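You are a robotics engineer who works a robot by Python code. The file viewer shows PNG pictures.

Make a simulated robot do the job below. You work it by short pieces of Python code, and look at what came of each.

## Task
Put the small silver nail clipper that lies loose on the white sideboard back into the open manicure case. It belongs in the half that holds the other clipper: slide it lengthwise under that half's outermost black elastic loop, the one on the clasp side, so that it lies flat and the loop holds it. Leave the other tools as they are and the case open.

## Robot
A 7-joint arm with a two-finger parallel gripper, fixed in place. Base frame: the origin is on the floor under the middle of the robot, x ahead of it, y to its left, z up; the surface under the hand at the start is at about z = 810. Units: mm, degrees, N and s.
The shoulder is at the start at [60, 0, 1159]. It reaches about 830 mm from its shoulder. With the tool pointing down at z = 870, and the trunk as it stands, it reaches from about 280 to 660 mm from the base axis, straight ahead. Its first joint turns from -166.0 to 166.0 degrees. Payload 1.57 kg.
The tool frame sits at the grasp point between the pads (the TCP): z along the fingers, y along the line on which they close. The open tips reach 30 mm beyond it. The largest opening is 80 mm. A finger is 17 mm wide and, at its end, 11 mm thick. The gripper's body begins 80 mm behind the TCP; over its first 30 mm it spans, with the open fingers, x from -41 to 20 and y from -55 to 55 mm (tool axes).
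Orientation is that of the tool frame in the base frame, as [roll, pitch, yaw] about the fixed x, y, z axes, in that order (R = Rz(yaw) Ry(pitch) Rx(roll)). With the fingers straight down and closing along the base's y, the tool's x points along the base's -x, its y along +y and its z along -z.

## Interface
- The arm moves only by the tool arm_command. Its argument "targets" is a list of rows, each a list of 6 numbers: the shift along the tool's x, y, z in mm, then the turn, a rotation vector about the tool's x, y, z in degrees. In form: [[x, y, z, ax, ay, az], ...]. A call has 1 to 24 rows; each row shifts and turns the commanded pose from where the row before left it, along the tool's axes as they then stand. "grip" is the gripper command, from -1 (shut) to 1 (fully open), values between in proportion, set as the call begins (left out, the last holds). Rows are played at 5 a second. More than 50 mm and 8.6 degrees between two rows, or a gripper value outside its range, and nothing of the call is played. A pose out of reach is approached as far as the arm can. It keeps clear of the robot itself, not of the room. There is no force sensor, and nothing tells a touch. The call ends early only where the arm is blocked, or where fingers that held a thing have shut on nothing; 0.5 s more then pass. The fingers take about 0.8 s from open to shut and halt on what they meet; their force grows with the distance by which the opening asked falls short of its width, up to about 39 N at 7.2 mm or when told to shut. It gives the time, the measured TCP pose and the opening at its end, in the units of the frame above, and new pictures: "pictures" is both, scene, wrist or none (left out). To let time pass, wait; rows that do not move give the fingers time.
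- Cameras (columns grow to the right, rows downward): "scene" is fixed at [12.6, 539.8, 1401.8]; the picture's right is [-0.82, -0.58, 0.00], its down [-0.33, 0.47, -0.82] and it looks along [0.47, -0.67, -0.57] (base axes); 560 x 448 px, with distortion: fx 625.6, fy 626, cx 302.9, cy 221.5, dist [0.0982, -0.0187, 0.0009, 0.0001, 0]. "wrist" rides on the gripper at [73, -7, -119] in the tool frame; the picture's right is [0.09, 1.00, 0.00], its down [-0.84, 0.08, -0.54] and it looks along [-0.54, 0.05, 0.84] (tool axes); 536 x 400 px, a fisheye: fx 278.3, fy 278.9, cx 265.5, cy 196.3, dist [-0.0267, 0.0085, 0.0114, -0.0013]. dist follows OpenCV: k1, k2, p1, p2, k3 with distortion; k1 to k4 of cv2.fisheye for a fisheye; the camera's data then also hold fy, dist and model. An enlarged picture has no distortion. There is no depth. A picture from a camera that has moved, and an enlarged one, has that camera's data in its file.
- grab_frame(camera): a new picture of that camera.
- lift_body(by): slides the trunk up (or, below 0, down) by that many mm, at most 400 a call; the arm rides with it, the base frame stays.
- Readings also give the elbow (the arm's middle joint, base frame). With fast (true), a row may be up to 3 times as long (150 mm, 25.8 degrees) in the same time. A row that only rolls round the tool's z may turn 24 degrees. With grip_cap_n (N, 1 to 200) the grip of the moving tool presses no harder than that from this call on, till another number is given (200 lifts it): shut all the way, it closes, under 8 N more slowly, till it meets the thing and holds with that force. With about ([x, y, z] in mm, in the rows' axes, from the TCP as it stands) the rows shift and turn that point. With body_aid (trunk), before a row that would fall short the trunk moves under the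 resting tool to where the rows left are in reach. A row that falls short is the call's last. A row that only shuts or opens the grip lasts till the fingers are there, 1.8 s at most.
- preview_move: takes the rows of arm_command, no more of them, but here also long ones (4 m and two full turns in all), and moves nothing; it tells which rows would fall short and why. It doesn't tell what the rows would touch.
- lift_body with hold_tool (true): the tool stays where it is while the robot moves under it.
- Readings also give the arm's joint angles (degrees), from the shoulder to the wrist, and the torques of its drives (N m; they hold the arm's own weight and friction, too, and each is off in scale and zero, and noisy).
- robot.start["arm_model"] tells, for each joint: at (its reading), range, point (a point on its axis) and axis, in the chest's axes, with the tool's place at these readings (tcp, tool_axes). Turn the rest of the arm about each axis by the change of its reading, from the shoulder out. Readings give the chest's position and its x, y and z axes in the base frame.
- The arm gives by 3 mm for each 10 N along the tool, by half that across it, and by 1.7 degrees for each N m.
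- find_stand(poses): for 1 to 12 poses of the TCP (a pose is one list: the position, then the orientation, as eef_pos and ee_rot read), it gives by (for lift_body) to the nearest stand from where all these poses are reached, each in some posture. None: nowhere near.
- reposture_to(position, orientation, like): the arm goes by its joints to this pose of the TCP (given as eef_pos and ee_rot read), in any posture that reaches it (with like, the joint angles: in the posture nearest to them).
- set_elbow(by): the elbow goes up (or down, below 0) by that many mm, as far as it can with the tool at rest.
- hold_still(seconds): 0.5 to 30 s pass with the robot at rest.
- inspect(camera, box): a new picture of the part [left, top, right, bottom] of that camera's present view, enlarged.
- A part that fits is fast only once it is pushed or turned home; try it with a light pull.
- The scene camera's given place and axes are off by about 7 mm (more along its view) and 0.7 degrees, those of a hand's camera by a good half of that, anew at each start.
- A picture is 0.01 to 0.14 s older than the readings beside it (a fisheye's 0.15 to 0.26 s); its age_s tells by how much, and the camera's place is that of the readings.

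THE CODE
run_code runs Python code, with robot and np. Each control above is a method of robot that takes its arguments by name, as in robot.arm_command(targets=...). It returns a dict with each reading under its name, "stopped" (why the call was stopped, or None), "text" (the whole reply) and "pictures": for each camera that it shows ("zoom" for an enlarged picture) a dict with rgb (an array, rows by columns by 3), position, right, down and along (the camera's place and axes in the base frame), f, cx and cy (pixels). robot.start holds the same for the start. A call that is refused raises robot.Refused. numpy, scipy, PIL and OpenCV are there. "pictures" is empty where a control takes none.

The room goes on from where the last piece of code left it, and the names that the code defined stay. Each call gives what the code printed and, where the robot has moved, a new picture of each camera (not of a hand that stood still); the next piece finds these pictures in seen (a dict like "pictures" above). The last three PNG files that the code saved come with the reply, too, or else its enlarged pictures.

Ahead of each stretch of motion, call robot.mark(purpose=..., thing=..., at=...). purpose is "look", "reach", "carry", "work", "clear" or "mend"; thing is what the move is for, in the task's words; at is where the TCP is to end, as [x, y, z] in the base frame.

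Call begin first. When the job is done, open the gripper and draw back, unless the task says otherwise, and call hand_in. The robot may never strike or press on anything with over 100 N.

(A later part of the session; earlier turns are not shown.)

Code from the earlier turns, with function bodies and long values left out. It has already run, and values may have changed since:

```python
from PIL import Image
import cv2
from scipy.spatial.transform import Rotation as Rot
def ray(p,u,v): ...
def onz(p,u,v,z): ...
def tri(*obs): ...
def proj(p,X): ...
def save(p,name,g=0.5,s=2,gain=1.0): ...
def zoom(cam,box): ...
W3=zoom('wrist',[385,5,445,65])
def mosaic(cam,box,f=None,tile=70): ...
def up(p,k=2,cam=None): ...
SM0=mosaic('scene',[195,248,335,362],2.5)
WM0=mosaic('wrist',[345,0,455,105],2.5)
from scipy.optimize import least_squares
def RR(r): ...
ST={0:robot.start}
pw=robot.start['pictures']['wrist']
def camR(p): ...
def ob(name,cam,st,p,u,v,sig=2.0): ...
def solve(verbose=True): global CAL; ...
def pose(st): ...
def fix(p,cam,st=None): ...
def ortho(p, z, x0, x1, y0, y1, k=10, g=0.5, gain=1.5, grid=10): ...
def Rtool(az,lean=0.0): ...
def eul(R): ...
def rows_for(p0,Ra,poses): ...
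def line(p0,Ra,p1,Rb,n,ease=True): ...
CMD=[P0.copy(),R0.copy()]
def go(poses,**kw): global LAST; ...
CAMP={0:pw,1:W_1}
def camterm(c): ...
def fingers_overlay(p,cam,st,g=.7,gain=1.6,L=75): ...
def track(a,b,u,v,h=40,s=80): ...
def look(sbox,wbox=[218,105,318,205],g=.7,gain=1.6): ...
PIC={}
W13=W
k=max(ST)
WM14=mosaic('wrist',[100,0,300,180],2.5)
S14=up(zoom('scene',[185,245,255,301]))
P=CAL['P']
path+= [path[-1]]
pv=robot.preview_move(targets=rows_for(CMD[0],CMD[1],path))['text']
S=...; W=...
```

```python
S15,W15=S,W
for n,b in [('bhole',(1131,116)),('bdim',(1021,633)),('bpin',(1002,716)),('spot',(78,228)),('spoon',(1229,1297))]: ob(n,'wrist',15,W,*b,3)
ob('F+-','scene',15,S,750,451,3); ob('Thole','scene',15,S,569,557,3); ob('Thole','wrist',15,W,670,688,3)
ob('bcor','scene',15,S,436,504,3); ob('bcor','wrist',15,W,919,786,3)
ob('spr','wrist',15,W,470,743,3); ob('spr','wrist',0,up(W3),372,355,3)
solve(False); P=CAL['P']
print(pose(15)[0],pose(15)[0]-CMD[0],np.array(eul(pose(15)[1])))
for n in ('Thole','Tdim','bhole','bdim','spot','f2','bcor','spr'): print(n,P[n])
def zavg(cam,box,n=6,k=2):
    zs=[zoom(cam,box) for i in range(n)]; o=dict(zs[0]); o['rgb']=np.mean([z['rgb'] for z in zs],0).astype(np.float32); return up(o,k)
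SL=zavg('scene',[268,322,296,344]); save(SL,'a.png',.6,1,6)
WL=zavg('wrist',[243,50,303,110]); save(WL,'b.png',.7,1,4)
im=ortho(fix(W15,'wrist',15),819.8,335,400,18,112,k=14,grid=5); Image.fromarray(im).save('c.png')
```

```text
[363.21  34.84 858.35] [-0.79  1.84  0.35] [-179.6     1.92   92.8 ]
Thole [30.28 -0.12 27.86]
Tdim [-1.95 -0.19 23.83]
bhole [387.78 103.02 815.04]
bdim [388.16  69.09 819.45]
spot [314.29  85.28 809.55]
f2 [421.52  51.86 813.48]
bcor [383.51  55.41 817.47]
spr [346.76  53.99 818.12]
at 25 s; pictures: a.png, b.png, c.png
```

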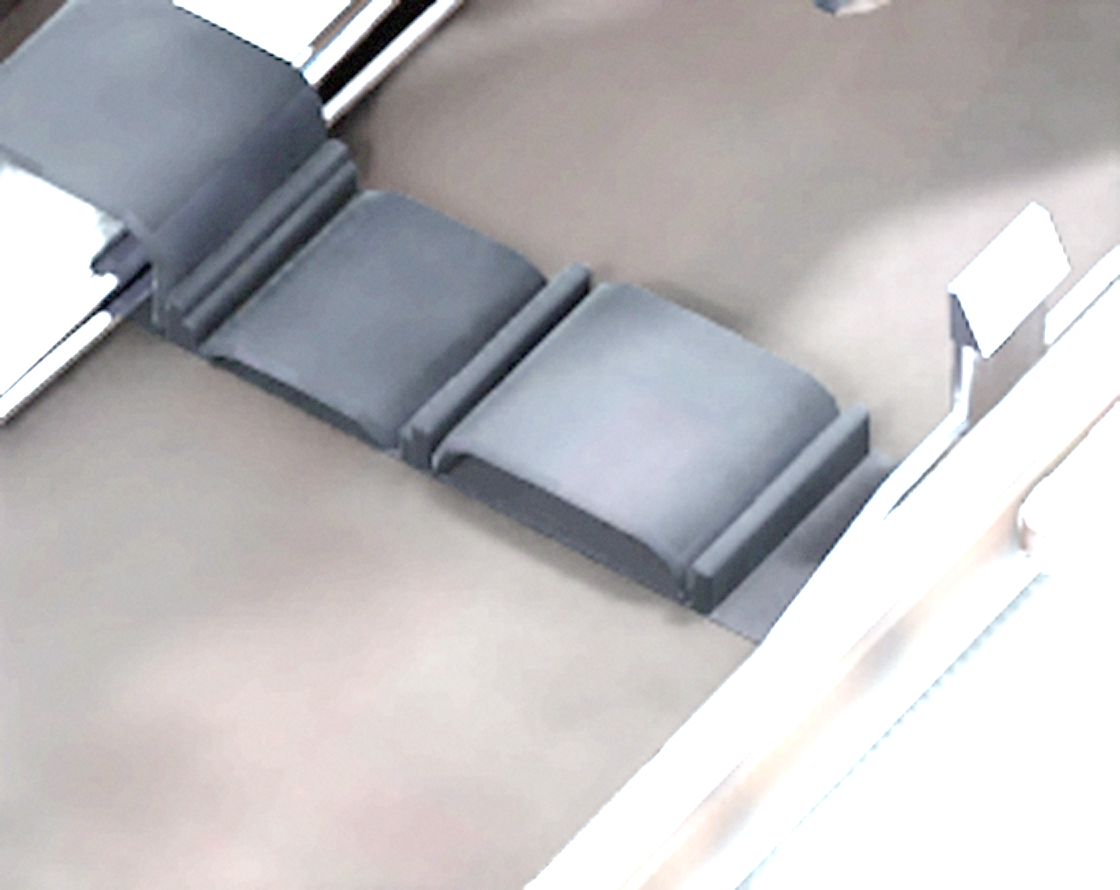

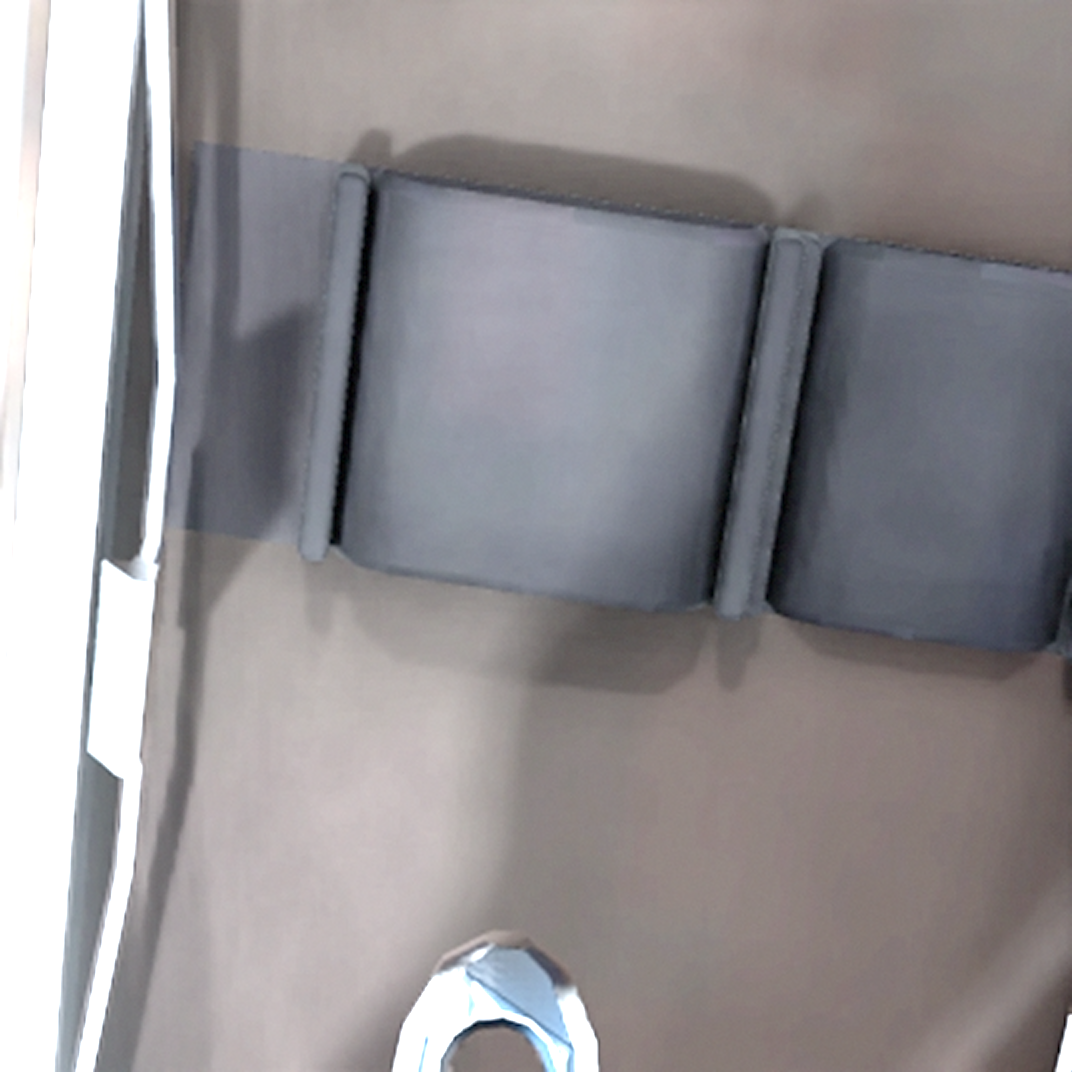

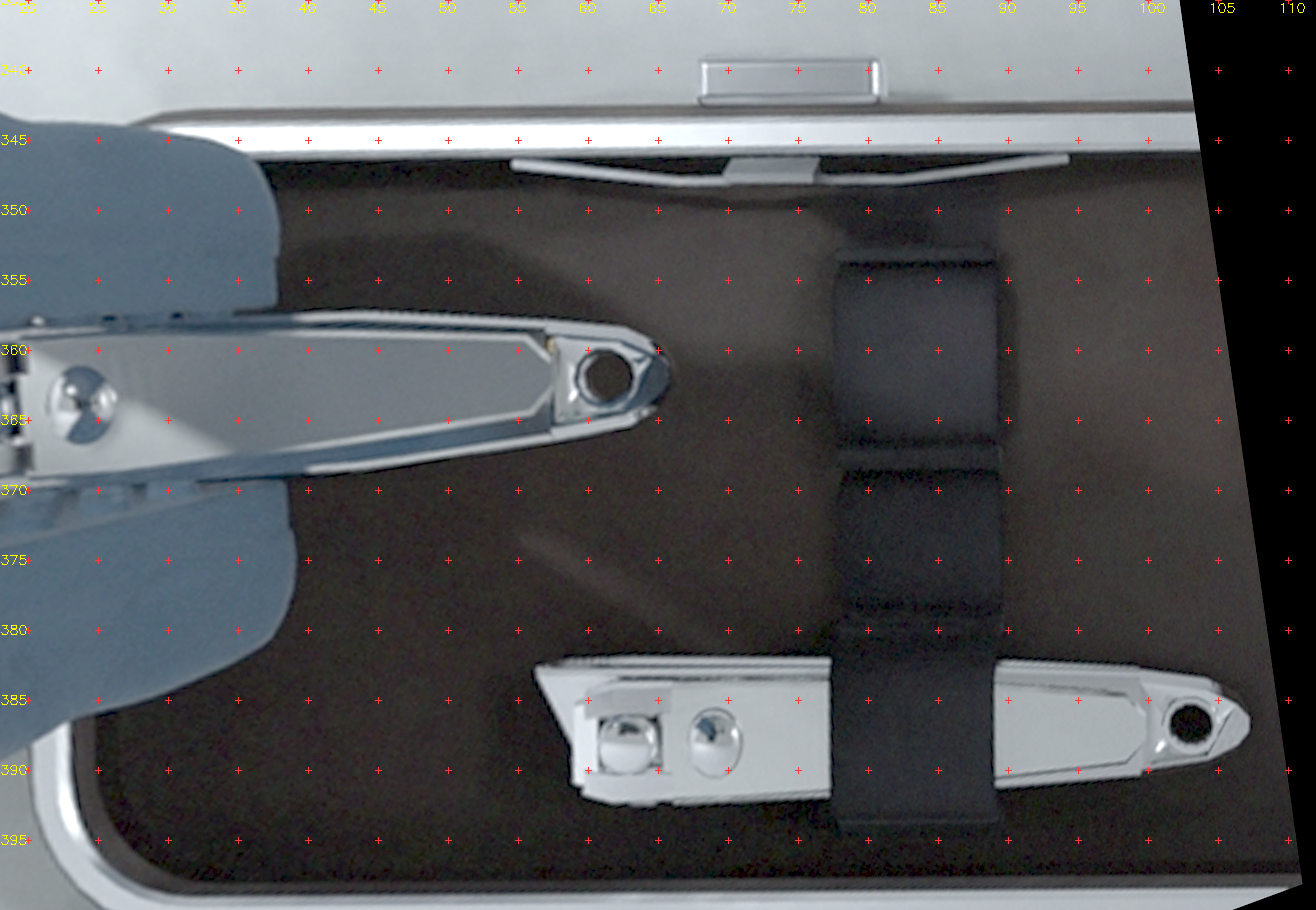

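```python
s=fix(SL,'scene'); w=fix(WL,'wrist',15)
for n,a,b in [('outer post +y top',(703,568),(353,173)),('outer post -y top',(859,408),(313,558)),('mid post +y top',(421,430),(790,243)),('mid post -y top',(581,267),(729,616)),('band floor',(750,637),(262,151)),('loop top mid +y',(566,490),(570,204))]:
    print(n,tri((s,*a),(w,*b)))
for z in (811.5,812,812.5,813): print(z,onz(s,750,637,z),onz(s,570,540,z),onz(w,262,151,z),onz(w,570,195,z))
t,R=pose(15)
wz=fix(W13,'wrist',15); tipT=R.T@(onz(wz,772,171,(t+R@np.array([35,0,28.7]))[2])-t); print('tail tip in tool',tipT,'world',t+R@tipT)
w15=fix(W15,'wrist',15); print('end wall',onz(w15,900,1147,819.3),'side',onz(w15,448,940,819.3),onz(w15,463,745,819.3))
print('hole above table',P['hole10'][2],P['shole'][2],P['spot'][2])
s0=fix(SM0,'scene'); 
Image.fromarray(np.concatenate([ortho(s0,819.3,338,385,15,95,k=14,grid=5),ortho(fix(WM0,'wrist',0),819.3,338,385,15,95,k=14,grid=5)],0)).save('a.png')
```

```text
outer post +y top (array([353.04,  88.52, 814.98]), [0.07, 0.07])
outer post -y top (array([353.32,  76.62, 814.55]), [0.11, 0.11])
mid post +y top (array([367.89,  88.52, 814.51]), [0.03, 0.03])
mid post -y top (array([368.04,  76.79, 814.61]), [0.1, 0.1])
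band floor (array([350.12,  88.7 , 812.81]), [0.22, 0.22])
loop top mid +y (array([360.25,  88.64, 815.48]), [0.13, 0.13])
811.5 [351.03  87.85 811.5 ] [360.65  87.72 811.5 ] [349.92  88.4  811.5 ] [360.45  88.55 811.5 ]
812 [350.74  88.24 812.  ] [360.35  88.11 812.  ] [349.93  88.46 812.  ] [360.43  88.61 812.  ]
812.5 [350.44  88.63 812.5 ] [360.05  88.5  812.5 ] [349.95  88.51 812.5 ] [360.41  88.66 812.5 ]
813 [350.15  89.01 813.  ] [359.75  88.88 813.  ] [349.97  88.57 813.  ] [360.39  88.72 813.  ]
tail tip in tool [34.88 -0.29 28.71] world [361.07  68.67 828.5 ]
end wall [389.12  22.65 819.3 ] side [346.51  37.13 819.3 ] [346.32  54.17 819.3 ]
hole above table 812.3545713700074 812.3611865184803 809.5489279672753
at 25 s; pictures: a.png
```

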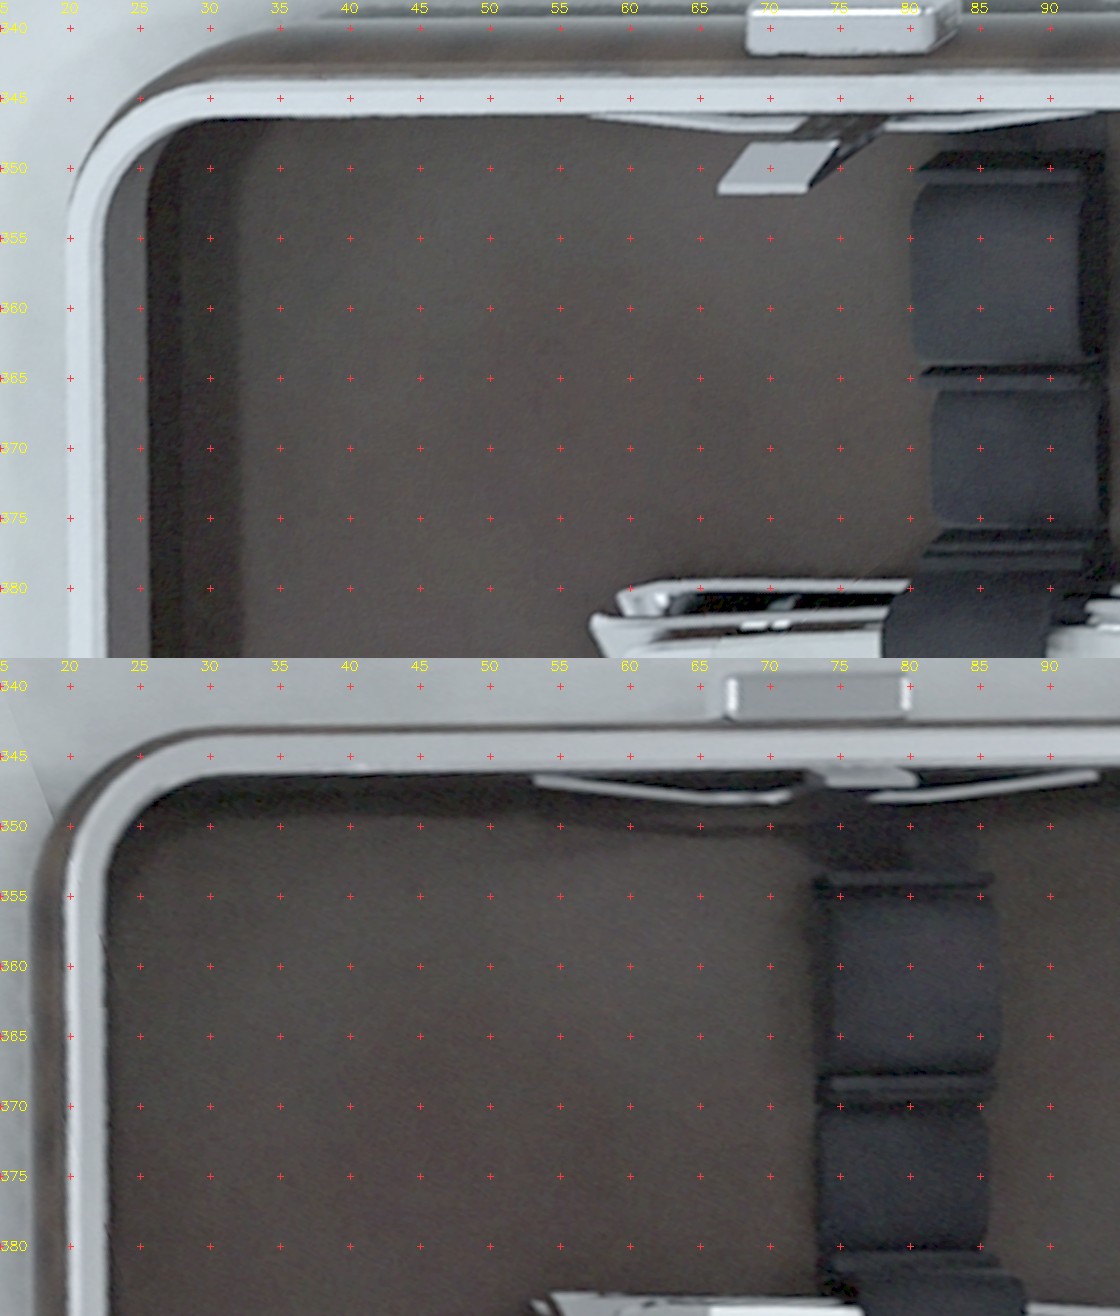

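```python
TT=np.array([34.9,-0.2,30.1]); ZF=812.65
Ri=Rtool(-85,-2.7)
def tcp_for(tail,R): return np.array(tail)-R@TT
OFF=np.array([-0.5,1.6,0.8])
p=tcp_for([361.2,74.8,ZF+1.0],Ri)-OFF; print(p)
robot.mark(purpose='carry',thing='small silver nail clipper',at=[float(v) for v in p])
r=go([(p+[0,-1.5,11],Rtool(-86,-2.4)),(p+[0,0,6],Ri),(p+[0,0,2],Ri),(p,Ri),(p,Ri)])
SB=[262,296,326,347]; WB=[205,45,345,185]
def look2(sb=None,wb=None,n=3):
    k=max(ST); S=zavg('scene',sb or SB,n); W=zavg('wrist',wb or WB,n,2.5); CAMP[k]=W; PIC[k]=(S,W)
    save(S,'a.png',.5,1,2); save(W,'b.png',.5,1,2); print('station',k); return S,W
S,W=look2()
```

```text
[364.81  39.9  844.56]
station 16 stopped None
time: 26.2
eef_pos: [363.4, 39.8, 844.9]
ee_rot: [-179.9, 2.4, 94.6]
finger_gap: 10.1
joint angles: [57.5, 71.7, -99.4, 127.2, 69.0, -96.1, 155.8]
joint torques: [-1.26, 9.52, 6.48, 0.88, -0.17, 0.08, 0.01]
elbow: [236.3, -224.8, 1061.6]
joints allow a turn about the tool's z of: [20.0, -330.0]
trunk travel left (down, up): [-534.0, 456.0]
chest position: [0.6, 1.0, 1160.4]
chest axes: [[1.0, 0.0, 0.0], [0.0, 1.0, 0.0], [0.0, 0.0, 1.0]]
cmd [364.81  39.9  844.56] err [-1.41 -0.1   0.34] [ 0.29  0.12 -0.4 ]
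station 16
at 26 s; pictures: scene, wrist, a.png, b.png
```

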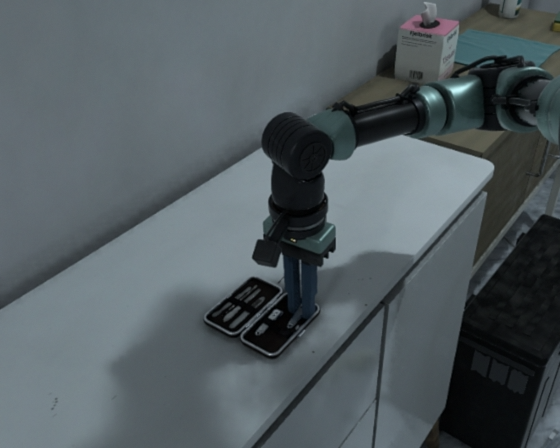

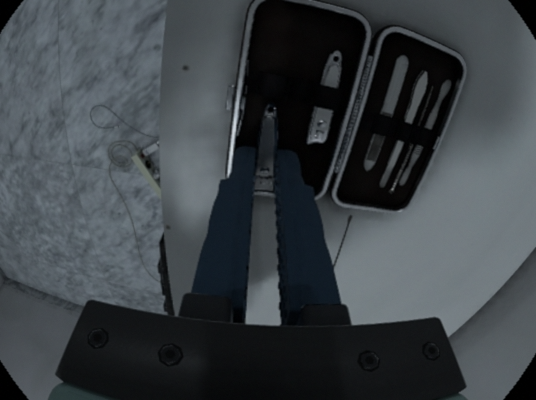

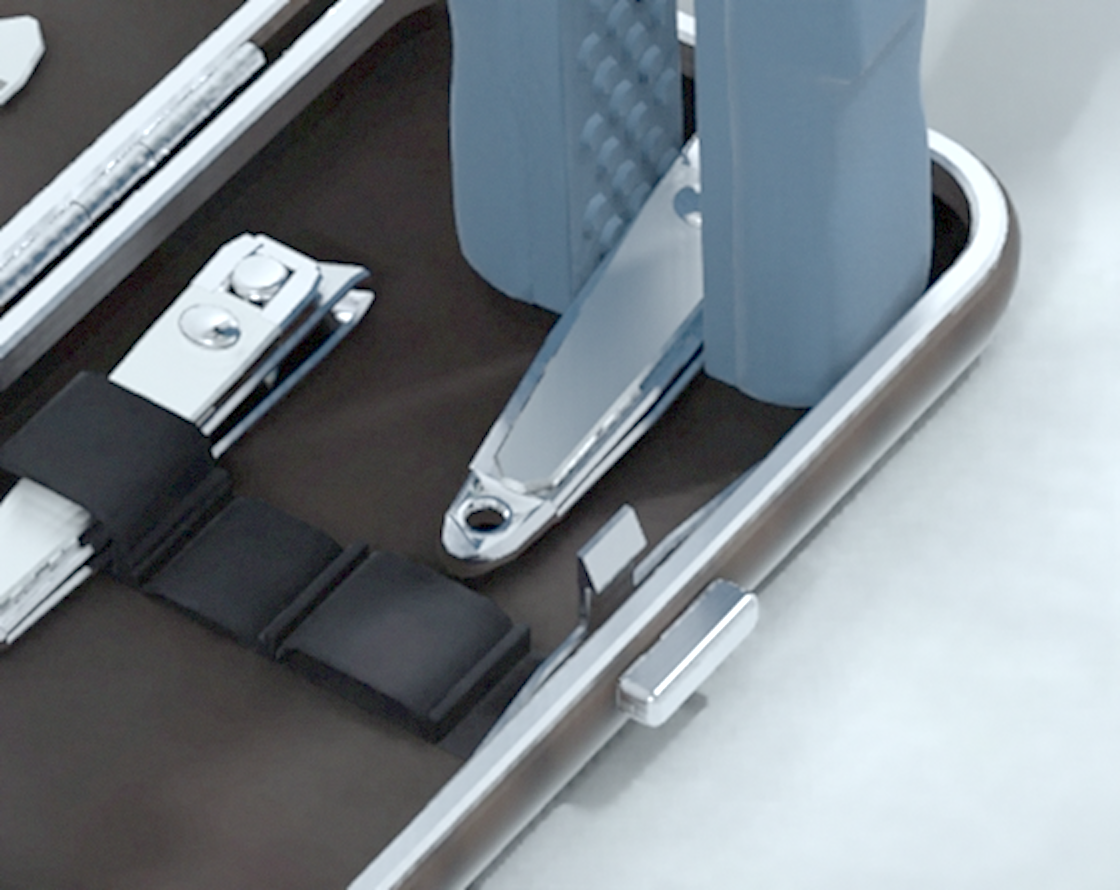

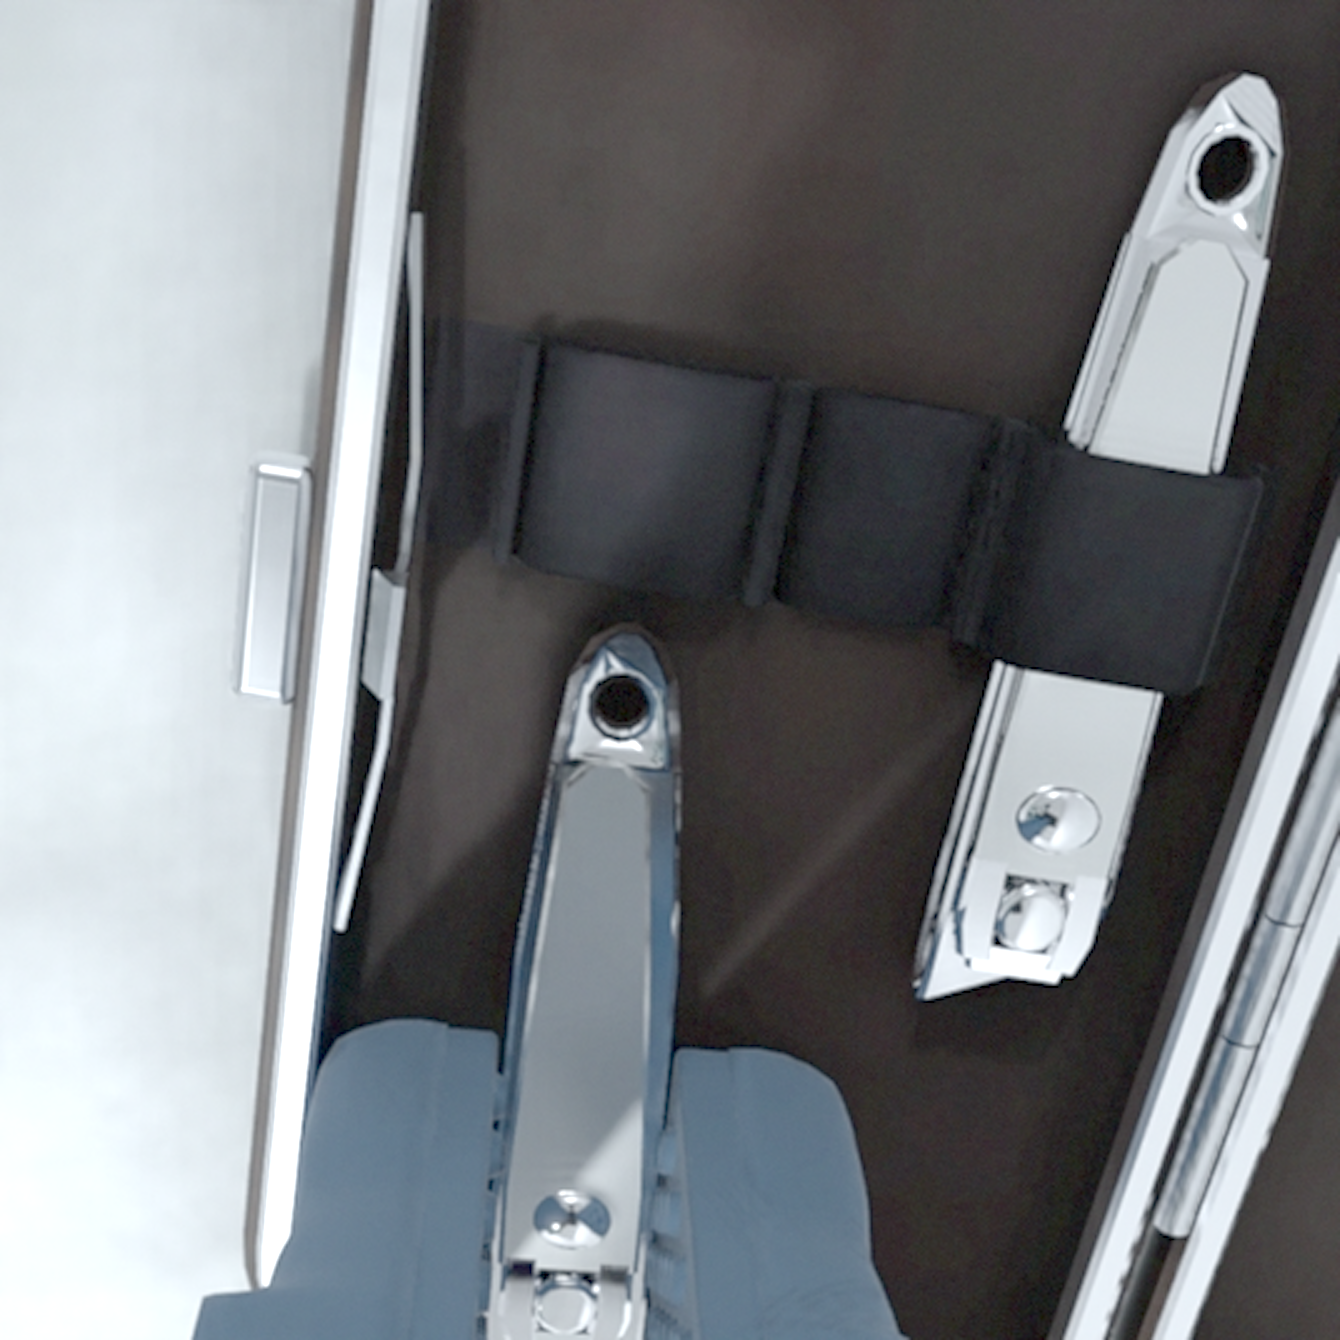

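```python
def locate(k,S,W,world_w,tool_s,prior=0.8):
    """pose of the tool at station k from known world points in W and known tool points in S"""
    t0,Rr=np.array(ST[k]['eef_pos']),RR(ST[k]); s=fix(S,'scene')
    def res(x):
        t=t0+x[:3]; R=Rot.from_rotvec(x[3:]).as_matrix()@Rr; CAL['pose'][k]=(t,R); w=fix(W,'wrist',k); o=[]
        for X,uv in world_w: o+=list((proj(w,CAL['P'][X] if isinstance(X,str) else X)[0]-uv)/3)
        for X,uv in tool_s: o+=list((proj(s,t+R@np.array(CAL['P'][X] if isinstance(X,str) else X))[0]-uv)/2)
        return np.array(o+list(x[:3]/prior)+list(x[3:]/np.radians(.08)))
    q=least_squares(res,np.zeros(6),x_scale=[1,1,1,.002,.002,.002]); print('res',res(q.x)); return CAL['pose'][k]
def fc(sx,sy,k): return [sx*CAL['w'],sy*(ST[k]['finger_gap']+CAL['dg'])/2,CAL['tip']]
print('case check',proj(fix(S,'scene'),[P['bdim'],P['bpin'],P['bcor']]),' seen: (210,325) (259,273) (369,271)')
t,R=locate(16,S,W,[('bhole',(1226,169)),('bdim',(1059,820)),('bpin',(1031,919)),('bcor',(922,1000)),('spr',(339,931))],[('Thole',(487,514)),(fc(1,-1,16),(705,375))])
print(t,t-CMD[0],'tail bottom',t+R@TT,'hole',t+R@P['Thole'],tri((fix(S,'scene'),487,514),(fix(W,'wrist',16),621,704)),proj(fix(W,'wrist',16),t+R@P['Thole']))
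```

```text
case check [[210.38 325.96]
 [261.26 272.07]
 [369.2  266.97]]  seen: (210,325) (259,273) (369,271)
res [-0.2  -0.64 -0.18 -0.46 -0.3   1.38 -0.81  0.75 -0.27  0.6   0.66  0.13
  1.44 -0.89  0.91  1.54 -0.14  0.16 -0.14 -0.06]
[364.13  41.03 844.79] [-0.69  1.13  0.23] tail bottom [361.19  74.52 813.26] hole [361.63  70.02 815.69] (array([361.6 ,  70.23, 815.9 ]), [0.0, 0.0]) [[620.85 706.46]]
at 26 s; pictures: none, as the robot has not moved
```

```python
S16,W16=S,W
p=CMD[0].copy()
robot.mark(purpose='work',thing='small silver nail clipper under the outermost elastic loop',at=[365,49,844])
r=go([(p+[0.1,0.2,-1.2],Ri),(p+[0.2,1.8,-1.3],Ri),(p+[0.2,3.5,-1.3],Ri),(p+[0.2,5.2,-1.3],Ri),(p+[0.2,5.2,-1.3],Ri)])
S,W=look2()
def u8(p): return {'rgb':np.clip(p['rgb'],0,255).astype(np.uint8)}
def casechk(S): print('case',track(u8(S16),u8(S),210,325,40),track(u8(S16),u8(S),690,660,60),track(u8(S16),u8(S),240,70,40,30))
casechk(S)
```

```text
station 17 stopped None
time: 27.3
eef_pos: [363.0, 46.5, 843.4]
ee_rot: [-179.9, 2.4, 94.6]
finger_gap: 10.1
joint angles: [56.4, 71.4, -99.3, 126.9, 68.8, -96.3, 156.6]
joint torques: [-1.22, 9.38, 6.72, 0.82, -0.19, -0.05, 0.03]
elbow: [243.8, -219.4, 1057.7]
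joints allow a turn about the tool's z of: [20.0, -330.0]
trunk travel left (down, up): [-534.0, 456.0]
chest position: [0.6, 1.0, 1160.4]
chest axes: [[1.0, 0.0, 0.0], [0.0, 1.0, 0.0], [0.0, 0.0, 1.0]]
cmd [365.01  45.1  843.26] err [-2.01  1.4   0.14] [ 0.29  0.12 -0.4 ]
station 17
case (210, 325, 0.99) (690, 660, 0.98) (240, 70, 0.99)
at 27 s; pictures: scene, wrist, a.png, b.png
```

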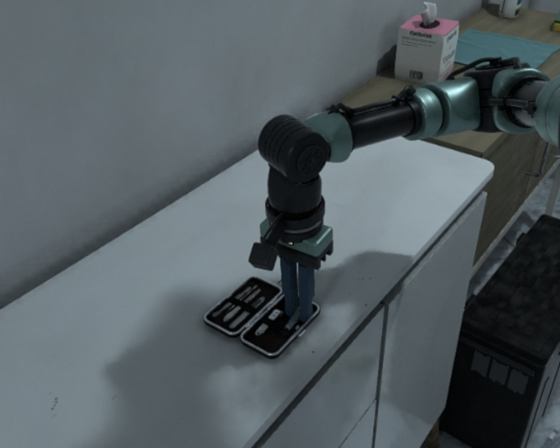

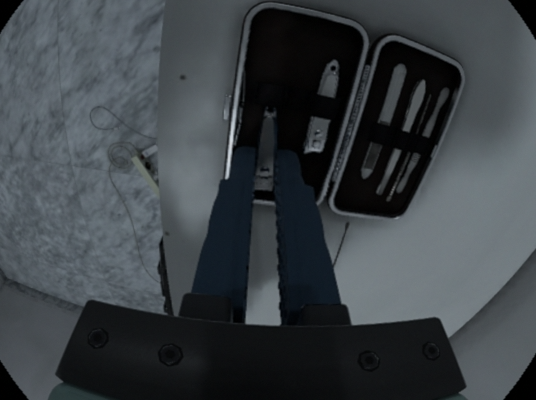

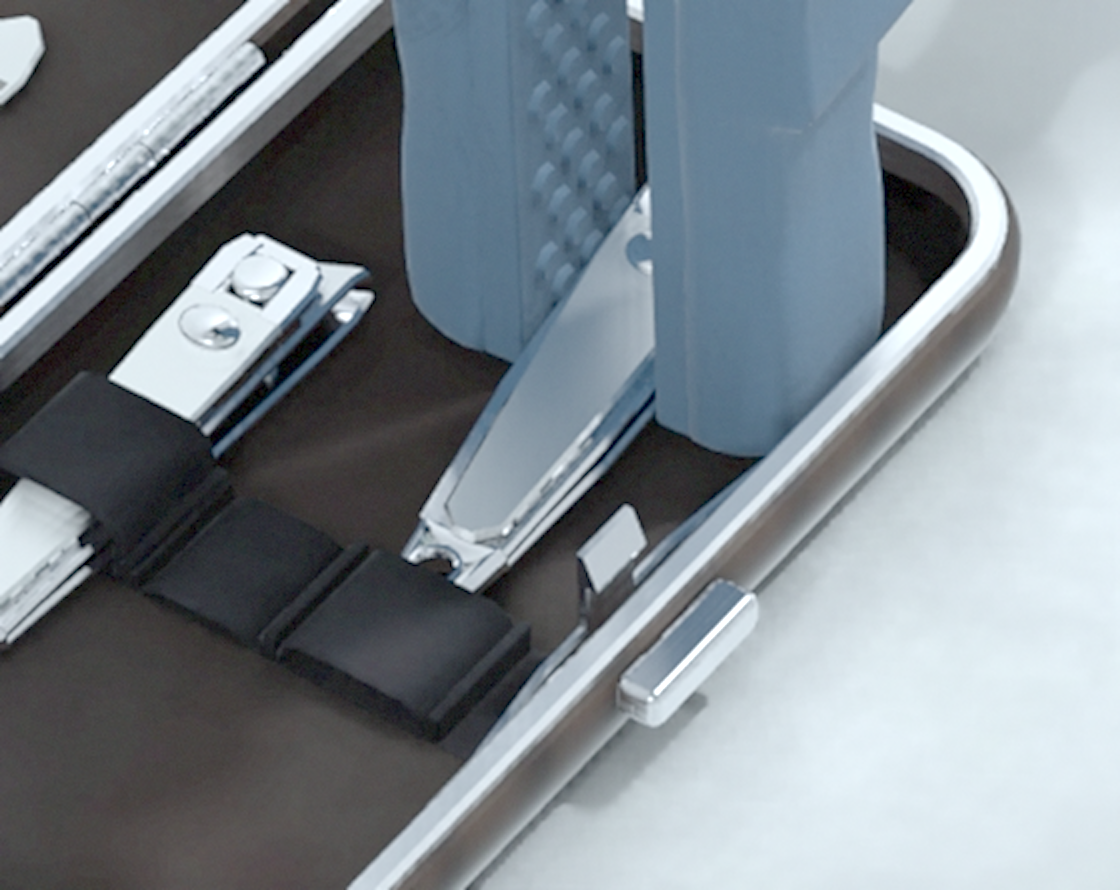

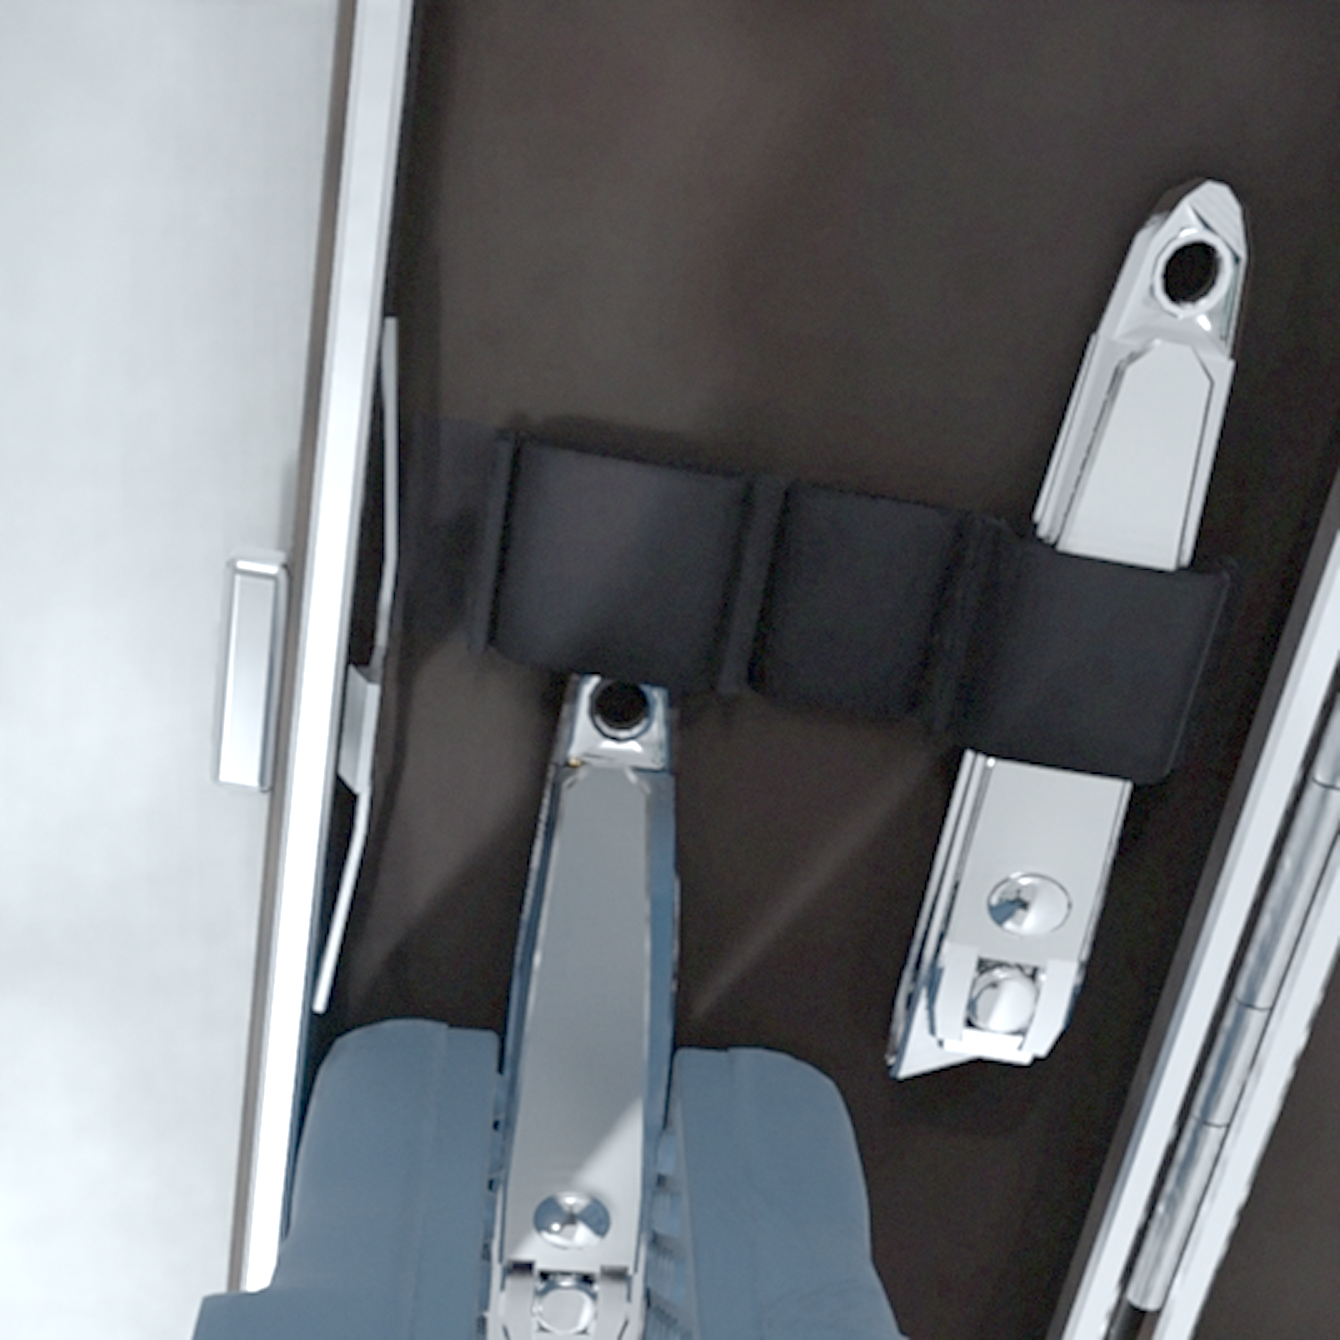

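```python
p=CMD[0].copy(); Rj=Rtool(-84,-1.8)
path=line(p,Ri,p+[0,7.8,-0.5],Rj,4,ease=False); path.append(path[-1])
r=go(path)
S,W=look2(); casechk(S)
```

```text
station 18 stopped None
time: 28.7
eef_pos: [364.2, 53.7, 843.0]
ee_rot: [-180.0, 1.9, 95.7]
finger_gap: 10.1
joint angles: [55.5, 70.9, -99.1, 126.7, 68.6, -95.9, 156.2]
joint torques: [-1.06, 9.59, 6.66, 0.71, -0.11, 0.06, 0.08]
elbow: [241.7, -216.5, 1057.7]
joints allow a turn about the tool's z of: [20.0, -330.0]
trunk travel left (down, up): [-534.0, 456.0]
chest position: [0.6, 1.0, 1160.4]
chest axes: [[1.0, 0.0, -0.0001], [0.0, 1.0, 0.0], [0.0001, 0.0, 1.0]]
cmd [365.01  52.9  842.76] err [-0.81  0.8   0.24] [-0.1  -0.01 -0.3 ]
station 18
case (191, 351, 0.96) (657, 699, 0.9) (231, 95, 0.97)
at 29 s; pictures: scene, wrist, a.png, b.png
```

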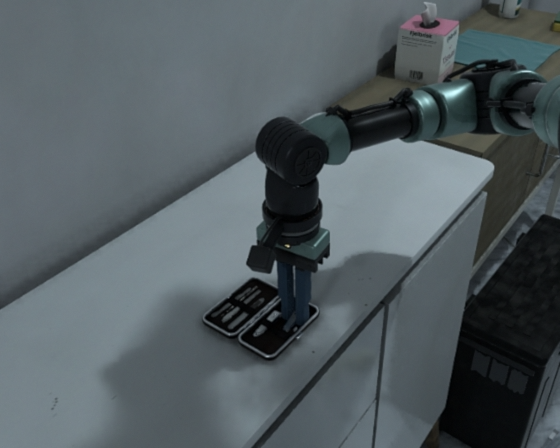

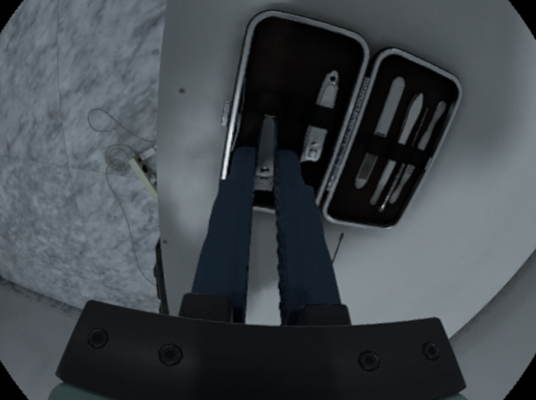

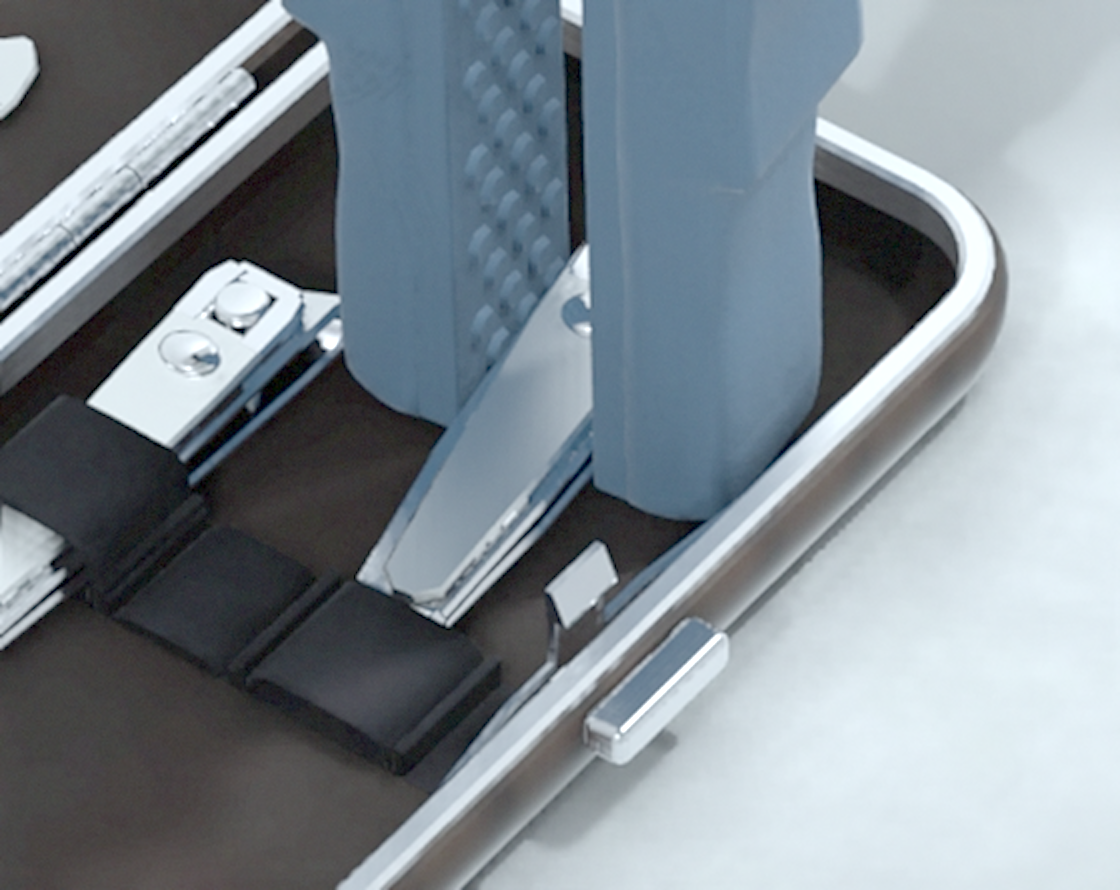

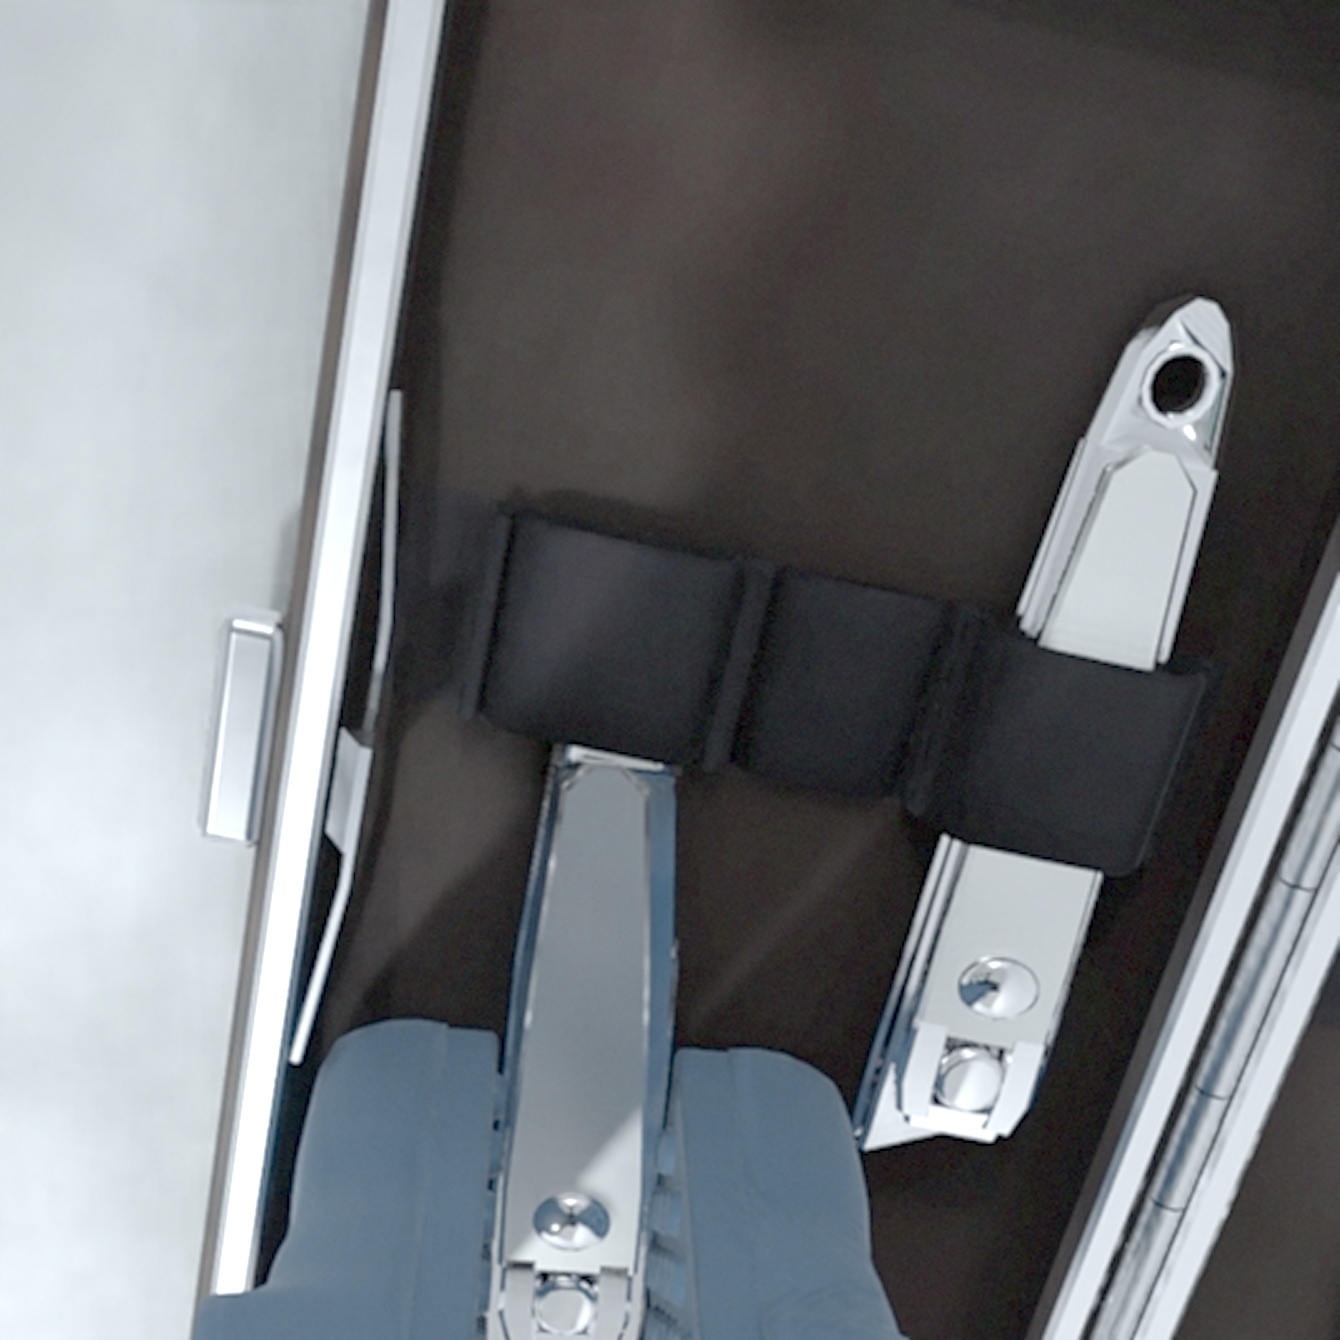

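```python
S18,W18=S,W
def blob(cam,k,X,size=24):
    p=seen[cam] if cam in seen else None
    pw_=fix(pw,'wrist',k); u,v=proj(pw_,X)[0]; z=zavg('wrist',[u-size/2,v-size/2,u+size/2,v+size/2],2,1)
    g=cv2.GaussianBlur(z['rgb'].mean(2),(0,0),6); c=g[150:-150,150:-150]; m=np.clip((np.median(c)+c.min())/2-c,0,None); ys,xs=np.mgrid[150:g.shape[0]-150,150:g.shape[1]-150]
    return z,((m*xs).sum()/m.sum(),(m*ys).sum()/m.sum())
def conv(a,uv,b): return ((uv[0]-a['cx'])/a['f']*b['f']+b['cx'],(uv[1]-a['cy'])/a['f']*b['f']+b['cy'])
z,uv=blob('wrist',18,P['spot'])
t,R=locate(18,S,W,[('spot',conv(z,uv,W))],[(fc(1,-1,18),(595,487))])
print(t,t-CMD[0],'tail',t+R@TT,'finger front',t+R@np.array(fc(1,-1,18)))
s=fix(S,'scene'); w=fix(W,'wrist',18)
print('bdim',tri((s,191,352),(w,999,989)),P['bdim'],'bpin',tri((s,243,299),(w,971,1079)),P['bpin'])
SL=zavg('scene',[268,322,296,344],8); save(SL,'a.png',.6,1,4)
WL=zavg('wrist',[243,85,299,141],6); save(WL,'b.png',.7,1,3)
```

```text
res [-0.57  0.69  0.88 -0.35  1.05  0.57  0.12  0.07  0.07  0.32]
[365.04  54.15 843.1 ] [0.03 1.25 0.34] tail [361.46  87.85 811.86] finger front [358.42  60.73 812.93]
bdim (array([387.75,  72.26, 819.44]), [0.15, 0.15]) [388.16  69.09 819.45] bpin (array([387.44,  66.42, 820.45]), [0.29, 0.29]) [388.21  62.67 819.98]
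at 29 s; pictures: a.png, b.png
```

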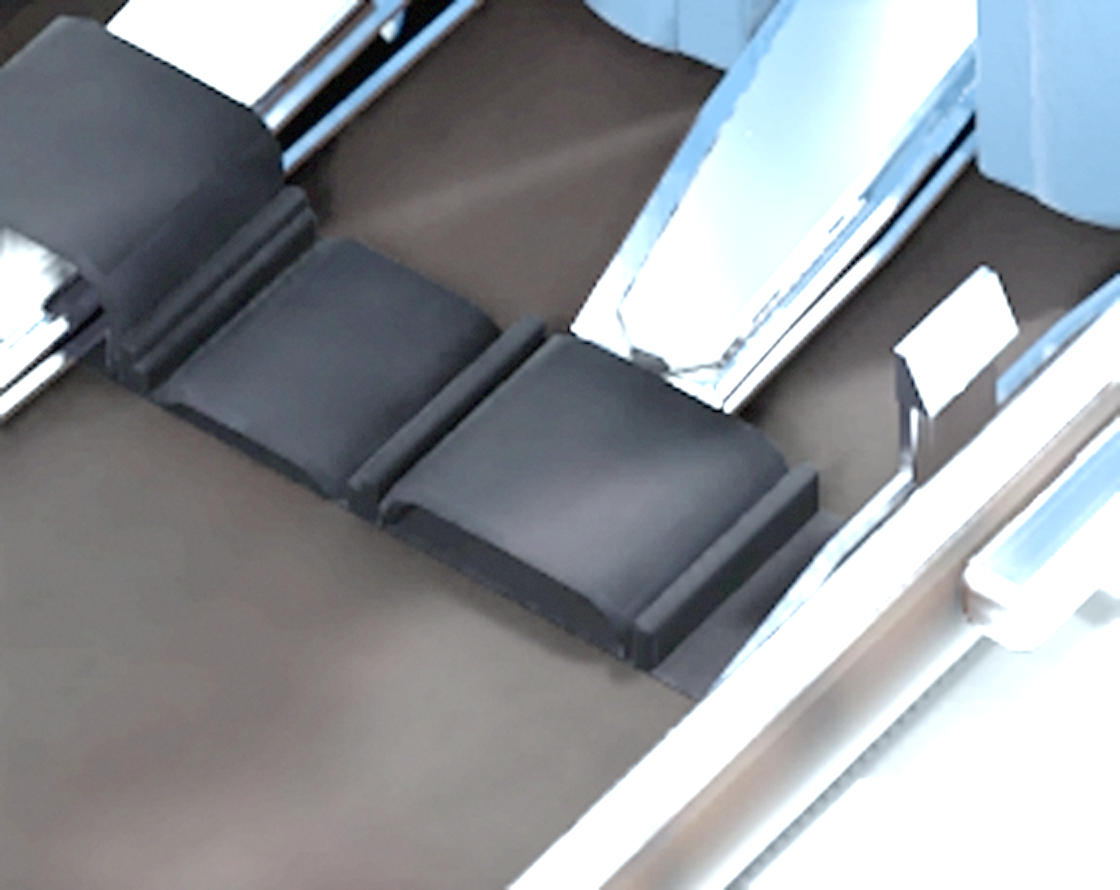

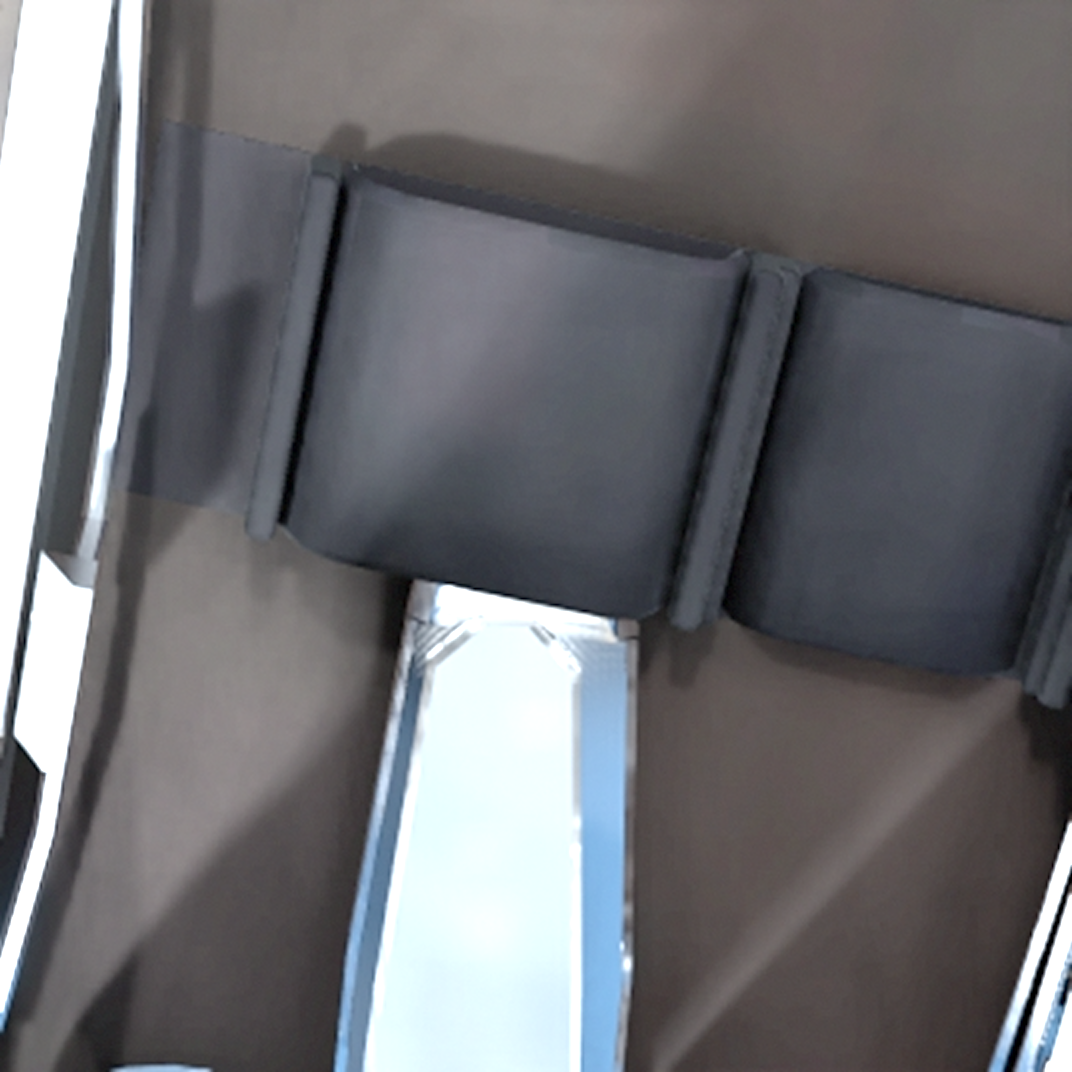

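```python
lt,e=tri((fix(SL,'scene'),652,352),(fix(WL,'wrist',18),508,622)); print('lever tip',lt,e,R.T@(lt-t))
t16,R16=pose(16); l16,e=tri((fix(S16,'scene'),513,478),(fix(W16,'wrist',16),614,766)); print('at 16',l16,e,R16.T@(l16-t16))
p=CMD[0].copy(); Rk=Rtool(-84.5,-2.6)
r=go([(p+[-1,0.3,1.3],Rk),(p+[-1.1,2,1.3],Rk),(p+[-1.1,3.6,1.3],Rk),(p+[-1.1,3.6,1.3],Rk)])
S,W=look2(); casechk(S)
SL=zavg('scene',[266,323,294,345],8); save(SL,'c.png',.6,1,4)
```

```text
lever tip [361.84  80.11 815.79] [0.01, 0.01] [27.04 -0.59 26.43]
at 16 [361.79  66.73 816.68] [0.03, 0.03] [26.94 -0.23 27.01]
station 19 stopped None
time: 29.6
eef_pos: [364.0, 56.5, 845.2]
ee_rot: [-179.9, 2.5, 95.2]
finger_gap: 10.1
joint angles: [54.3, 70.9, -98.8, 126.6, 68.8, -96.9, 157.7]
joint torques: [-1.07, 9.49, 6.44, 0.82, -0.2, 0.03, 0.1]
elbow: [248.1, -212.3, 1055.1]
joints allow a turn about the tool's z of: [20.0, -330.0]
trunk travel left (down, up): [-534.0, 456.0]
chest position: [0.6, 1.0, 1160.4]
chest axes: [[1.0, 0.0, 0.0], [0.0, 1.0, 0.0], [0.0, 0.0, 1.0]]
cmd [363.91  56.5  844.06] err [ 0.09 -0.    1.14] [ 0.09  0.11 -0.3 ]
station 19
case (177, 367, 0.95) (633, 725, 0.81) (238, 100, 0.87)
at 30 s; pictures: scene, wrist, a.png, b.png, c.png
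```

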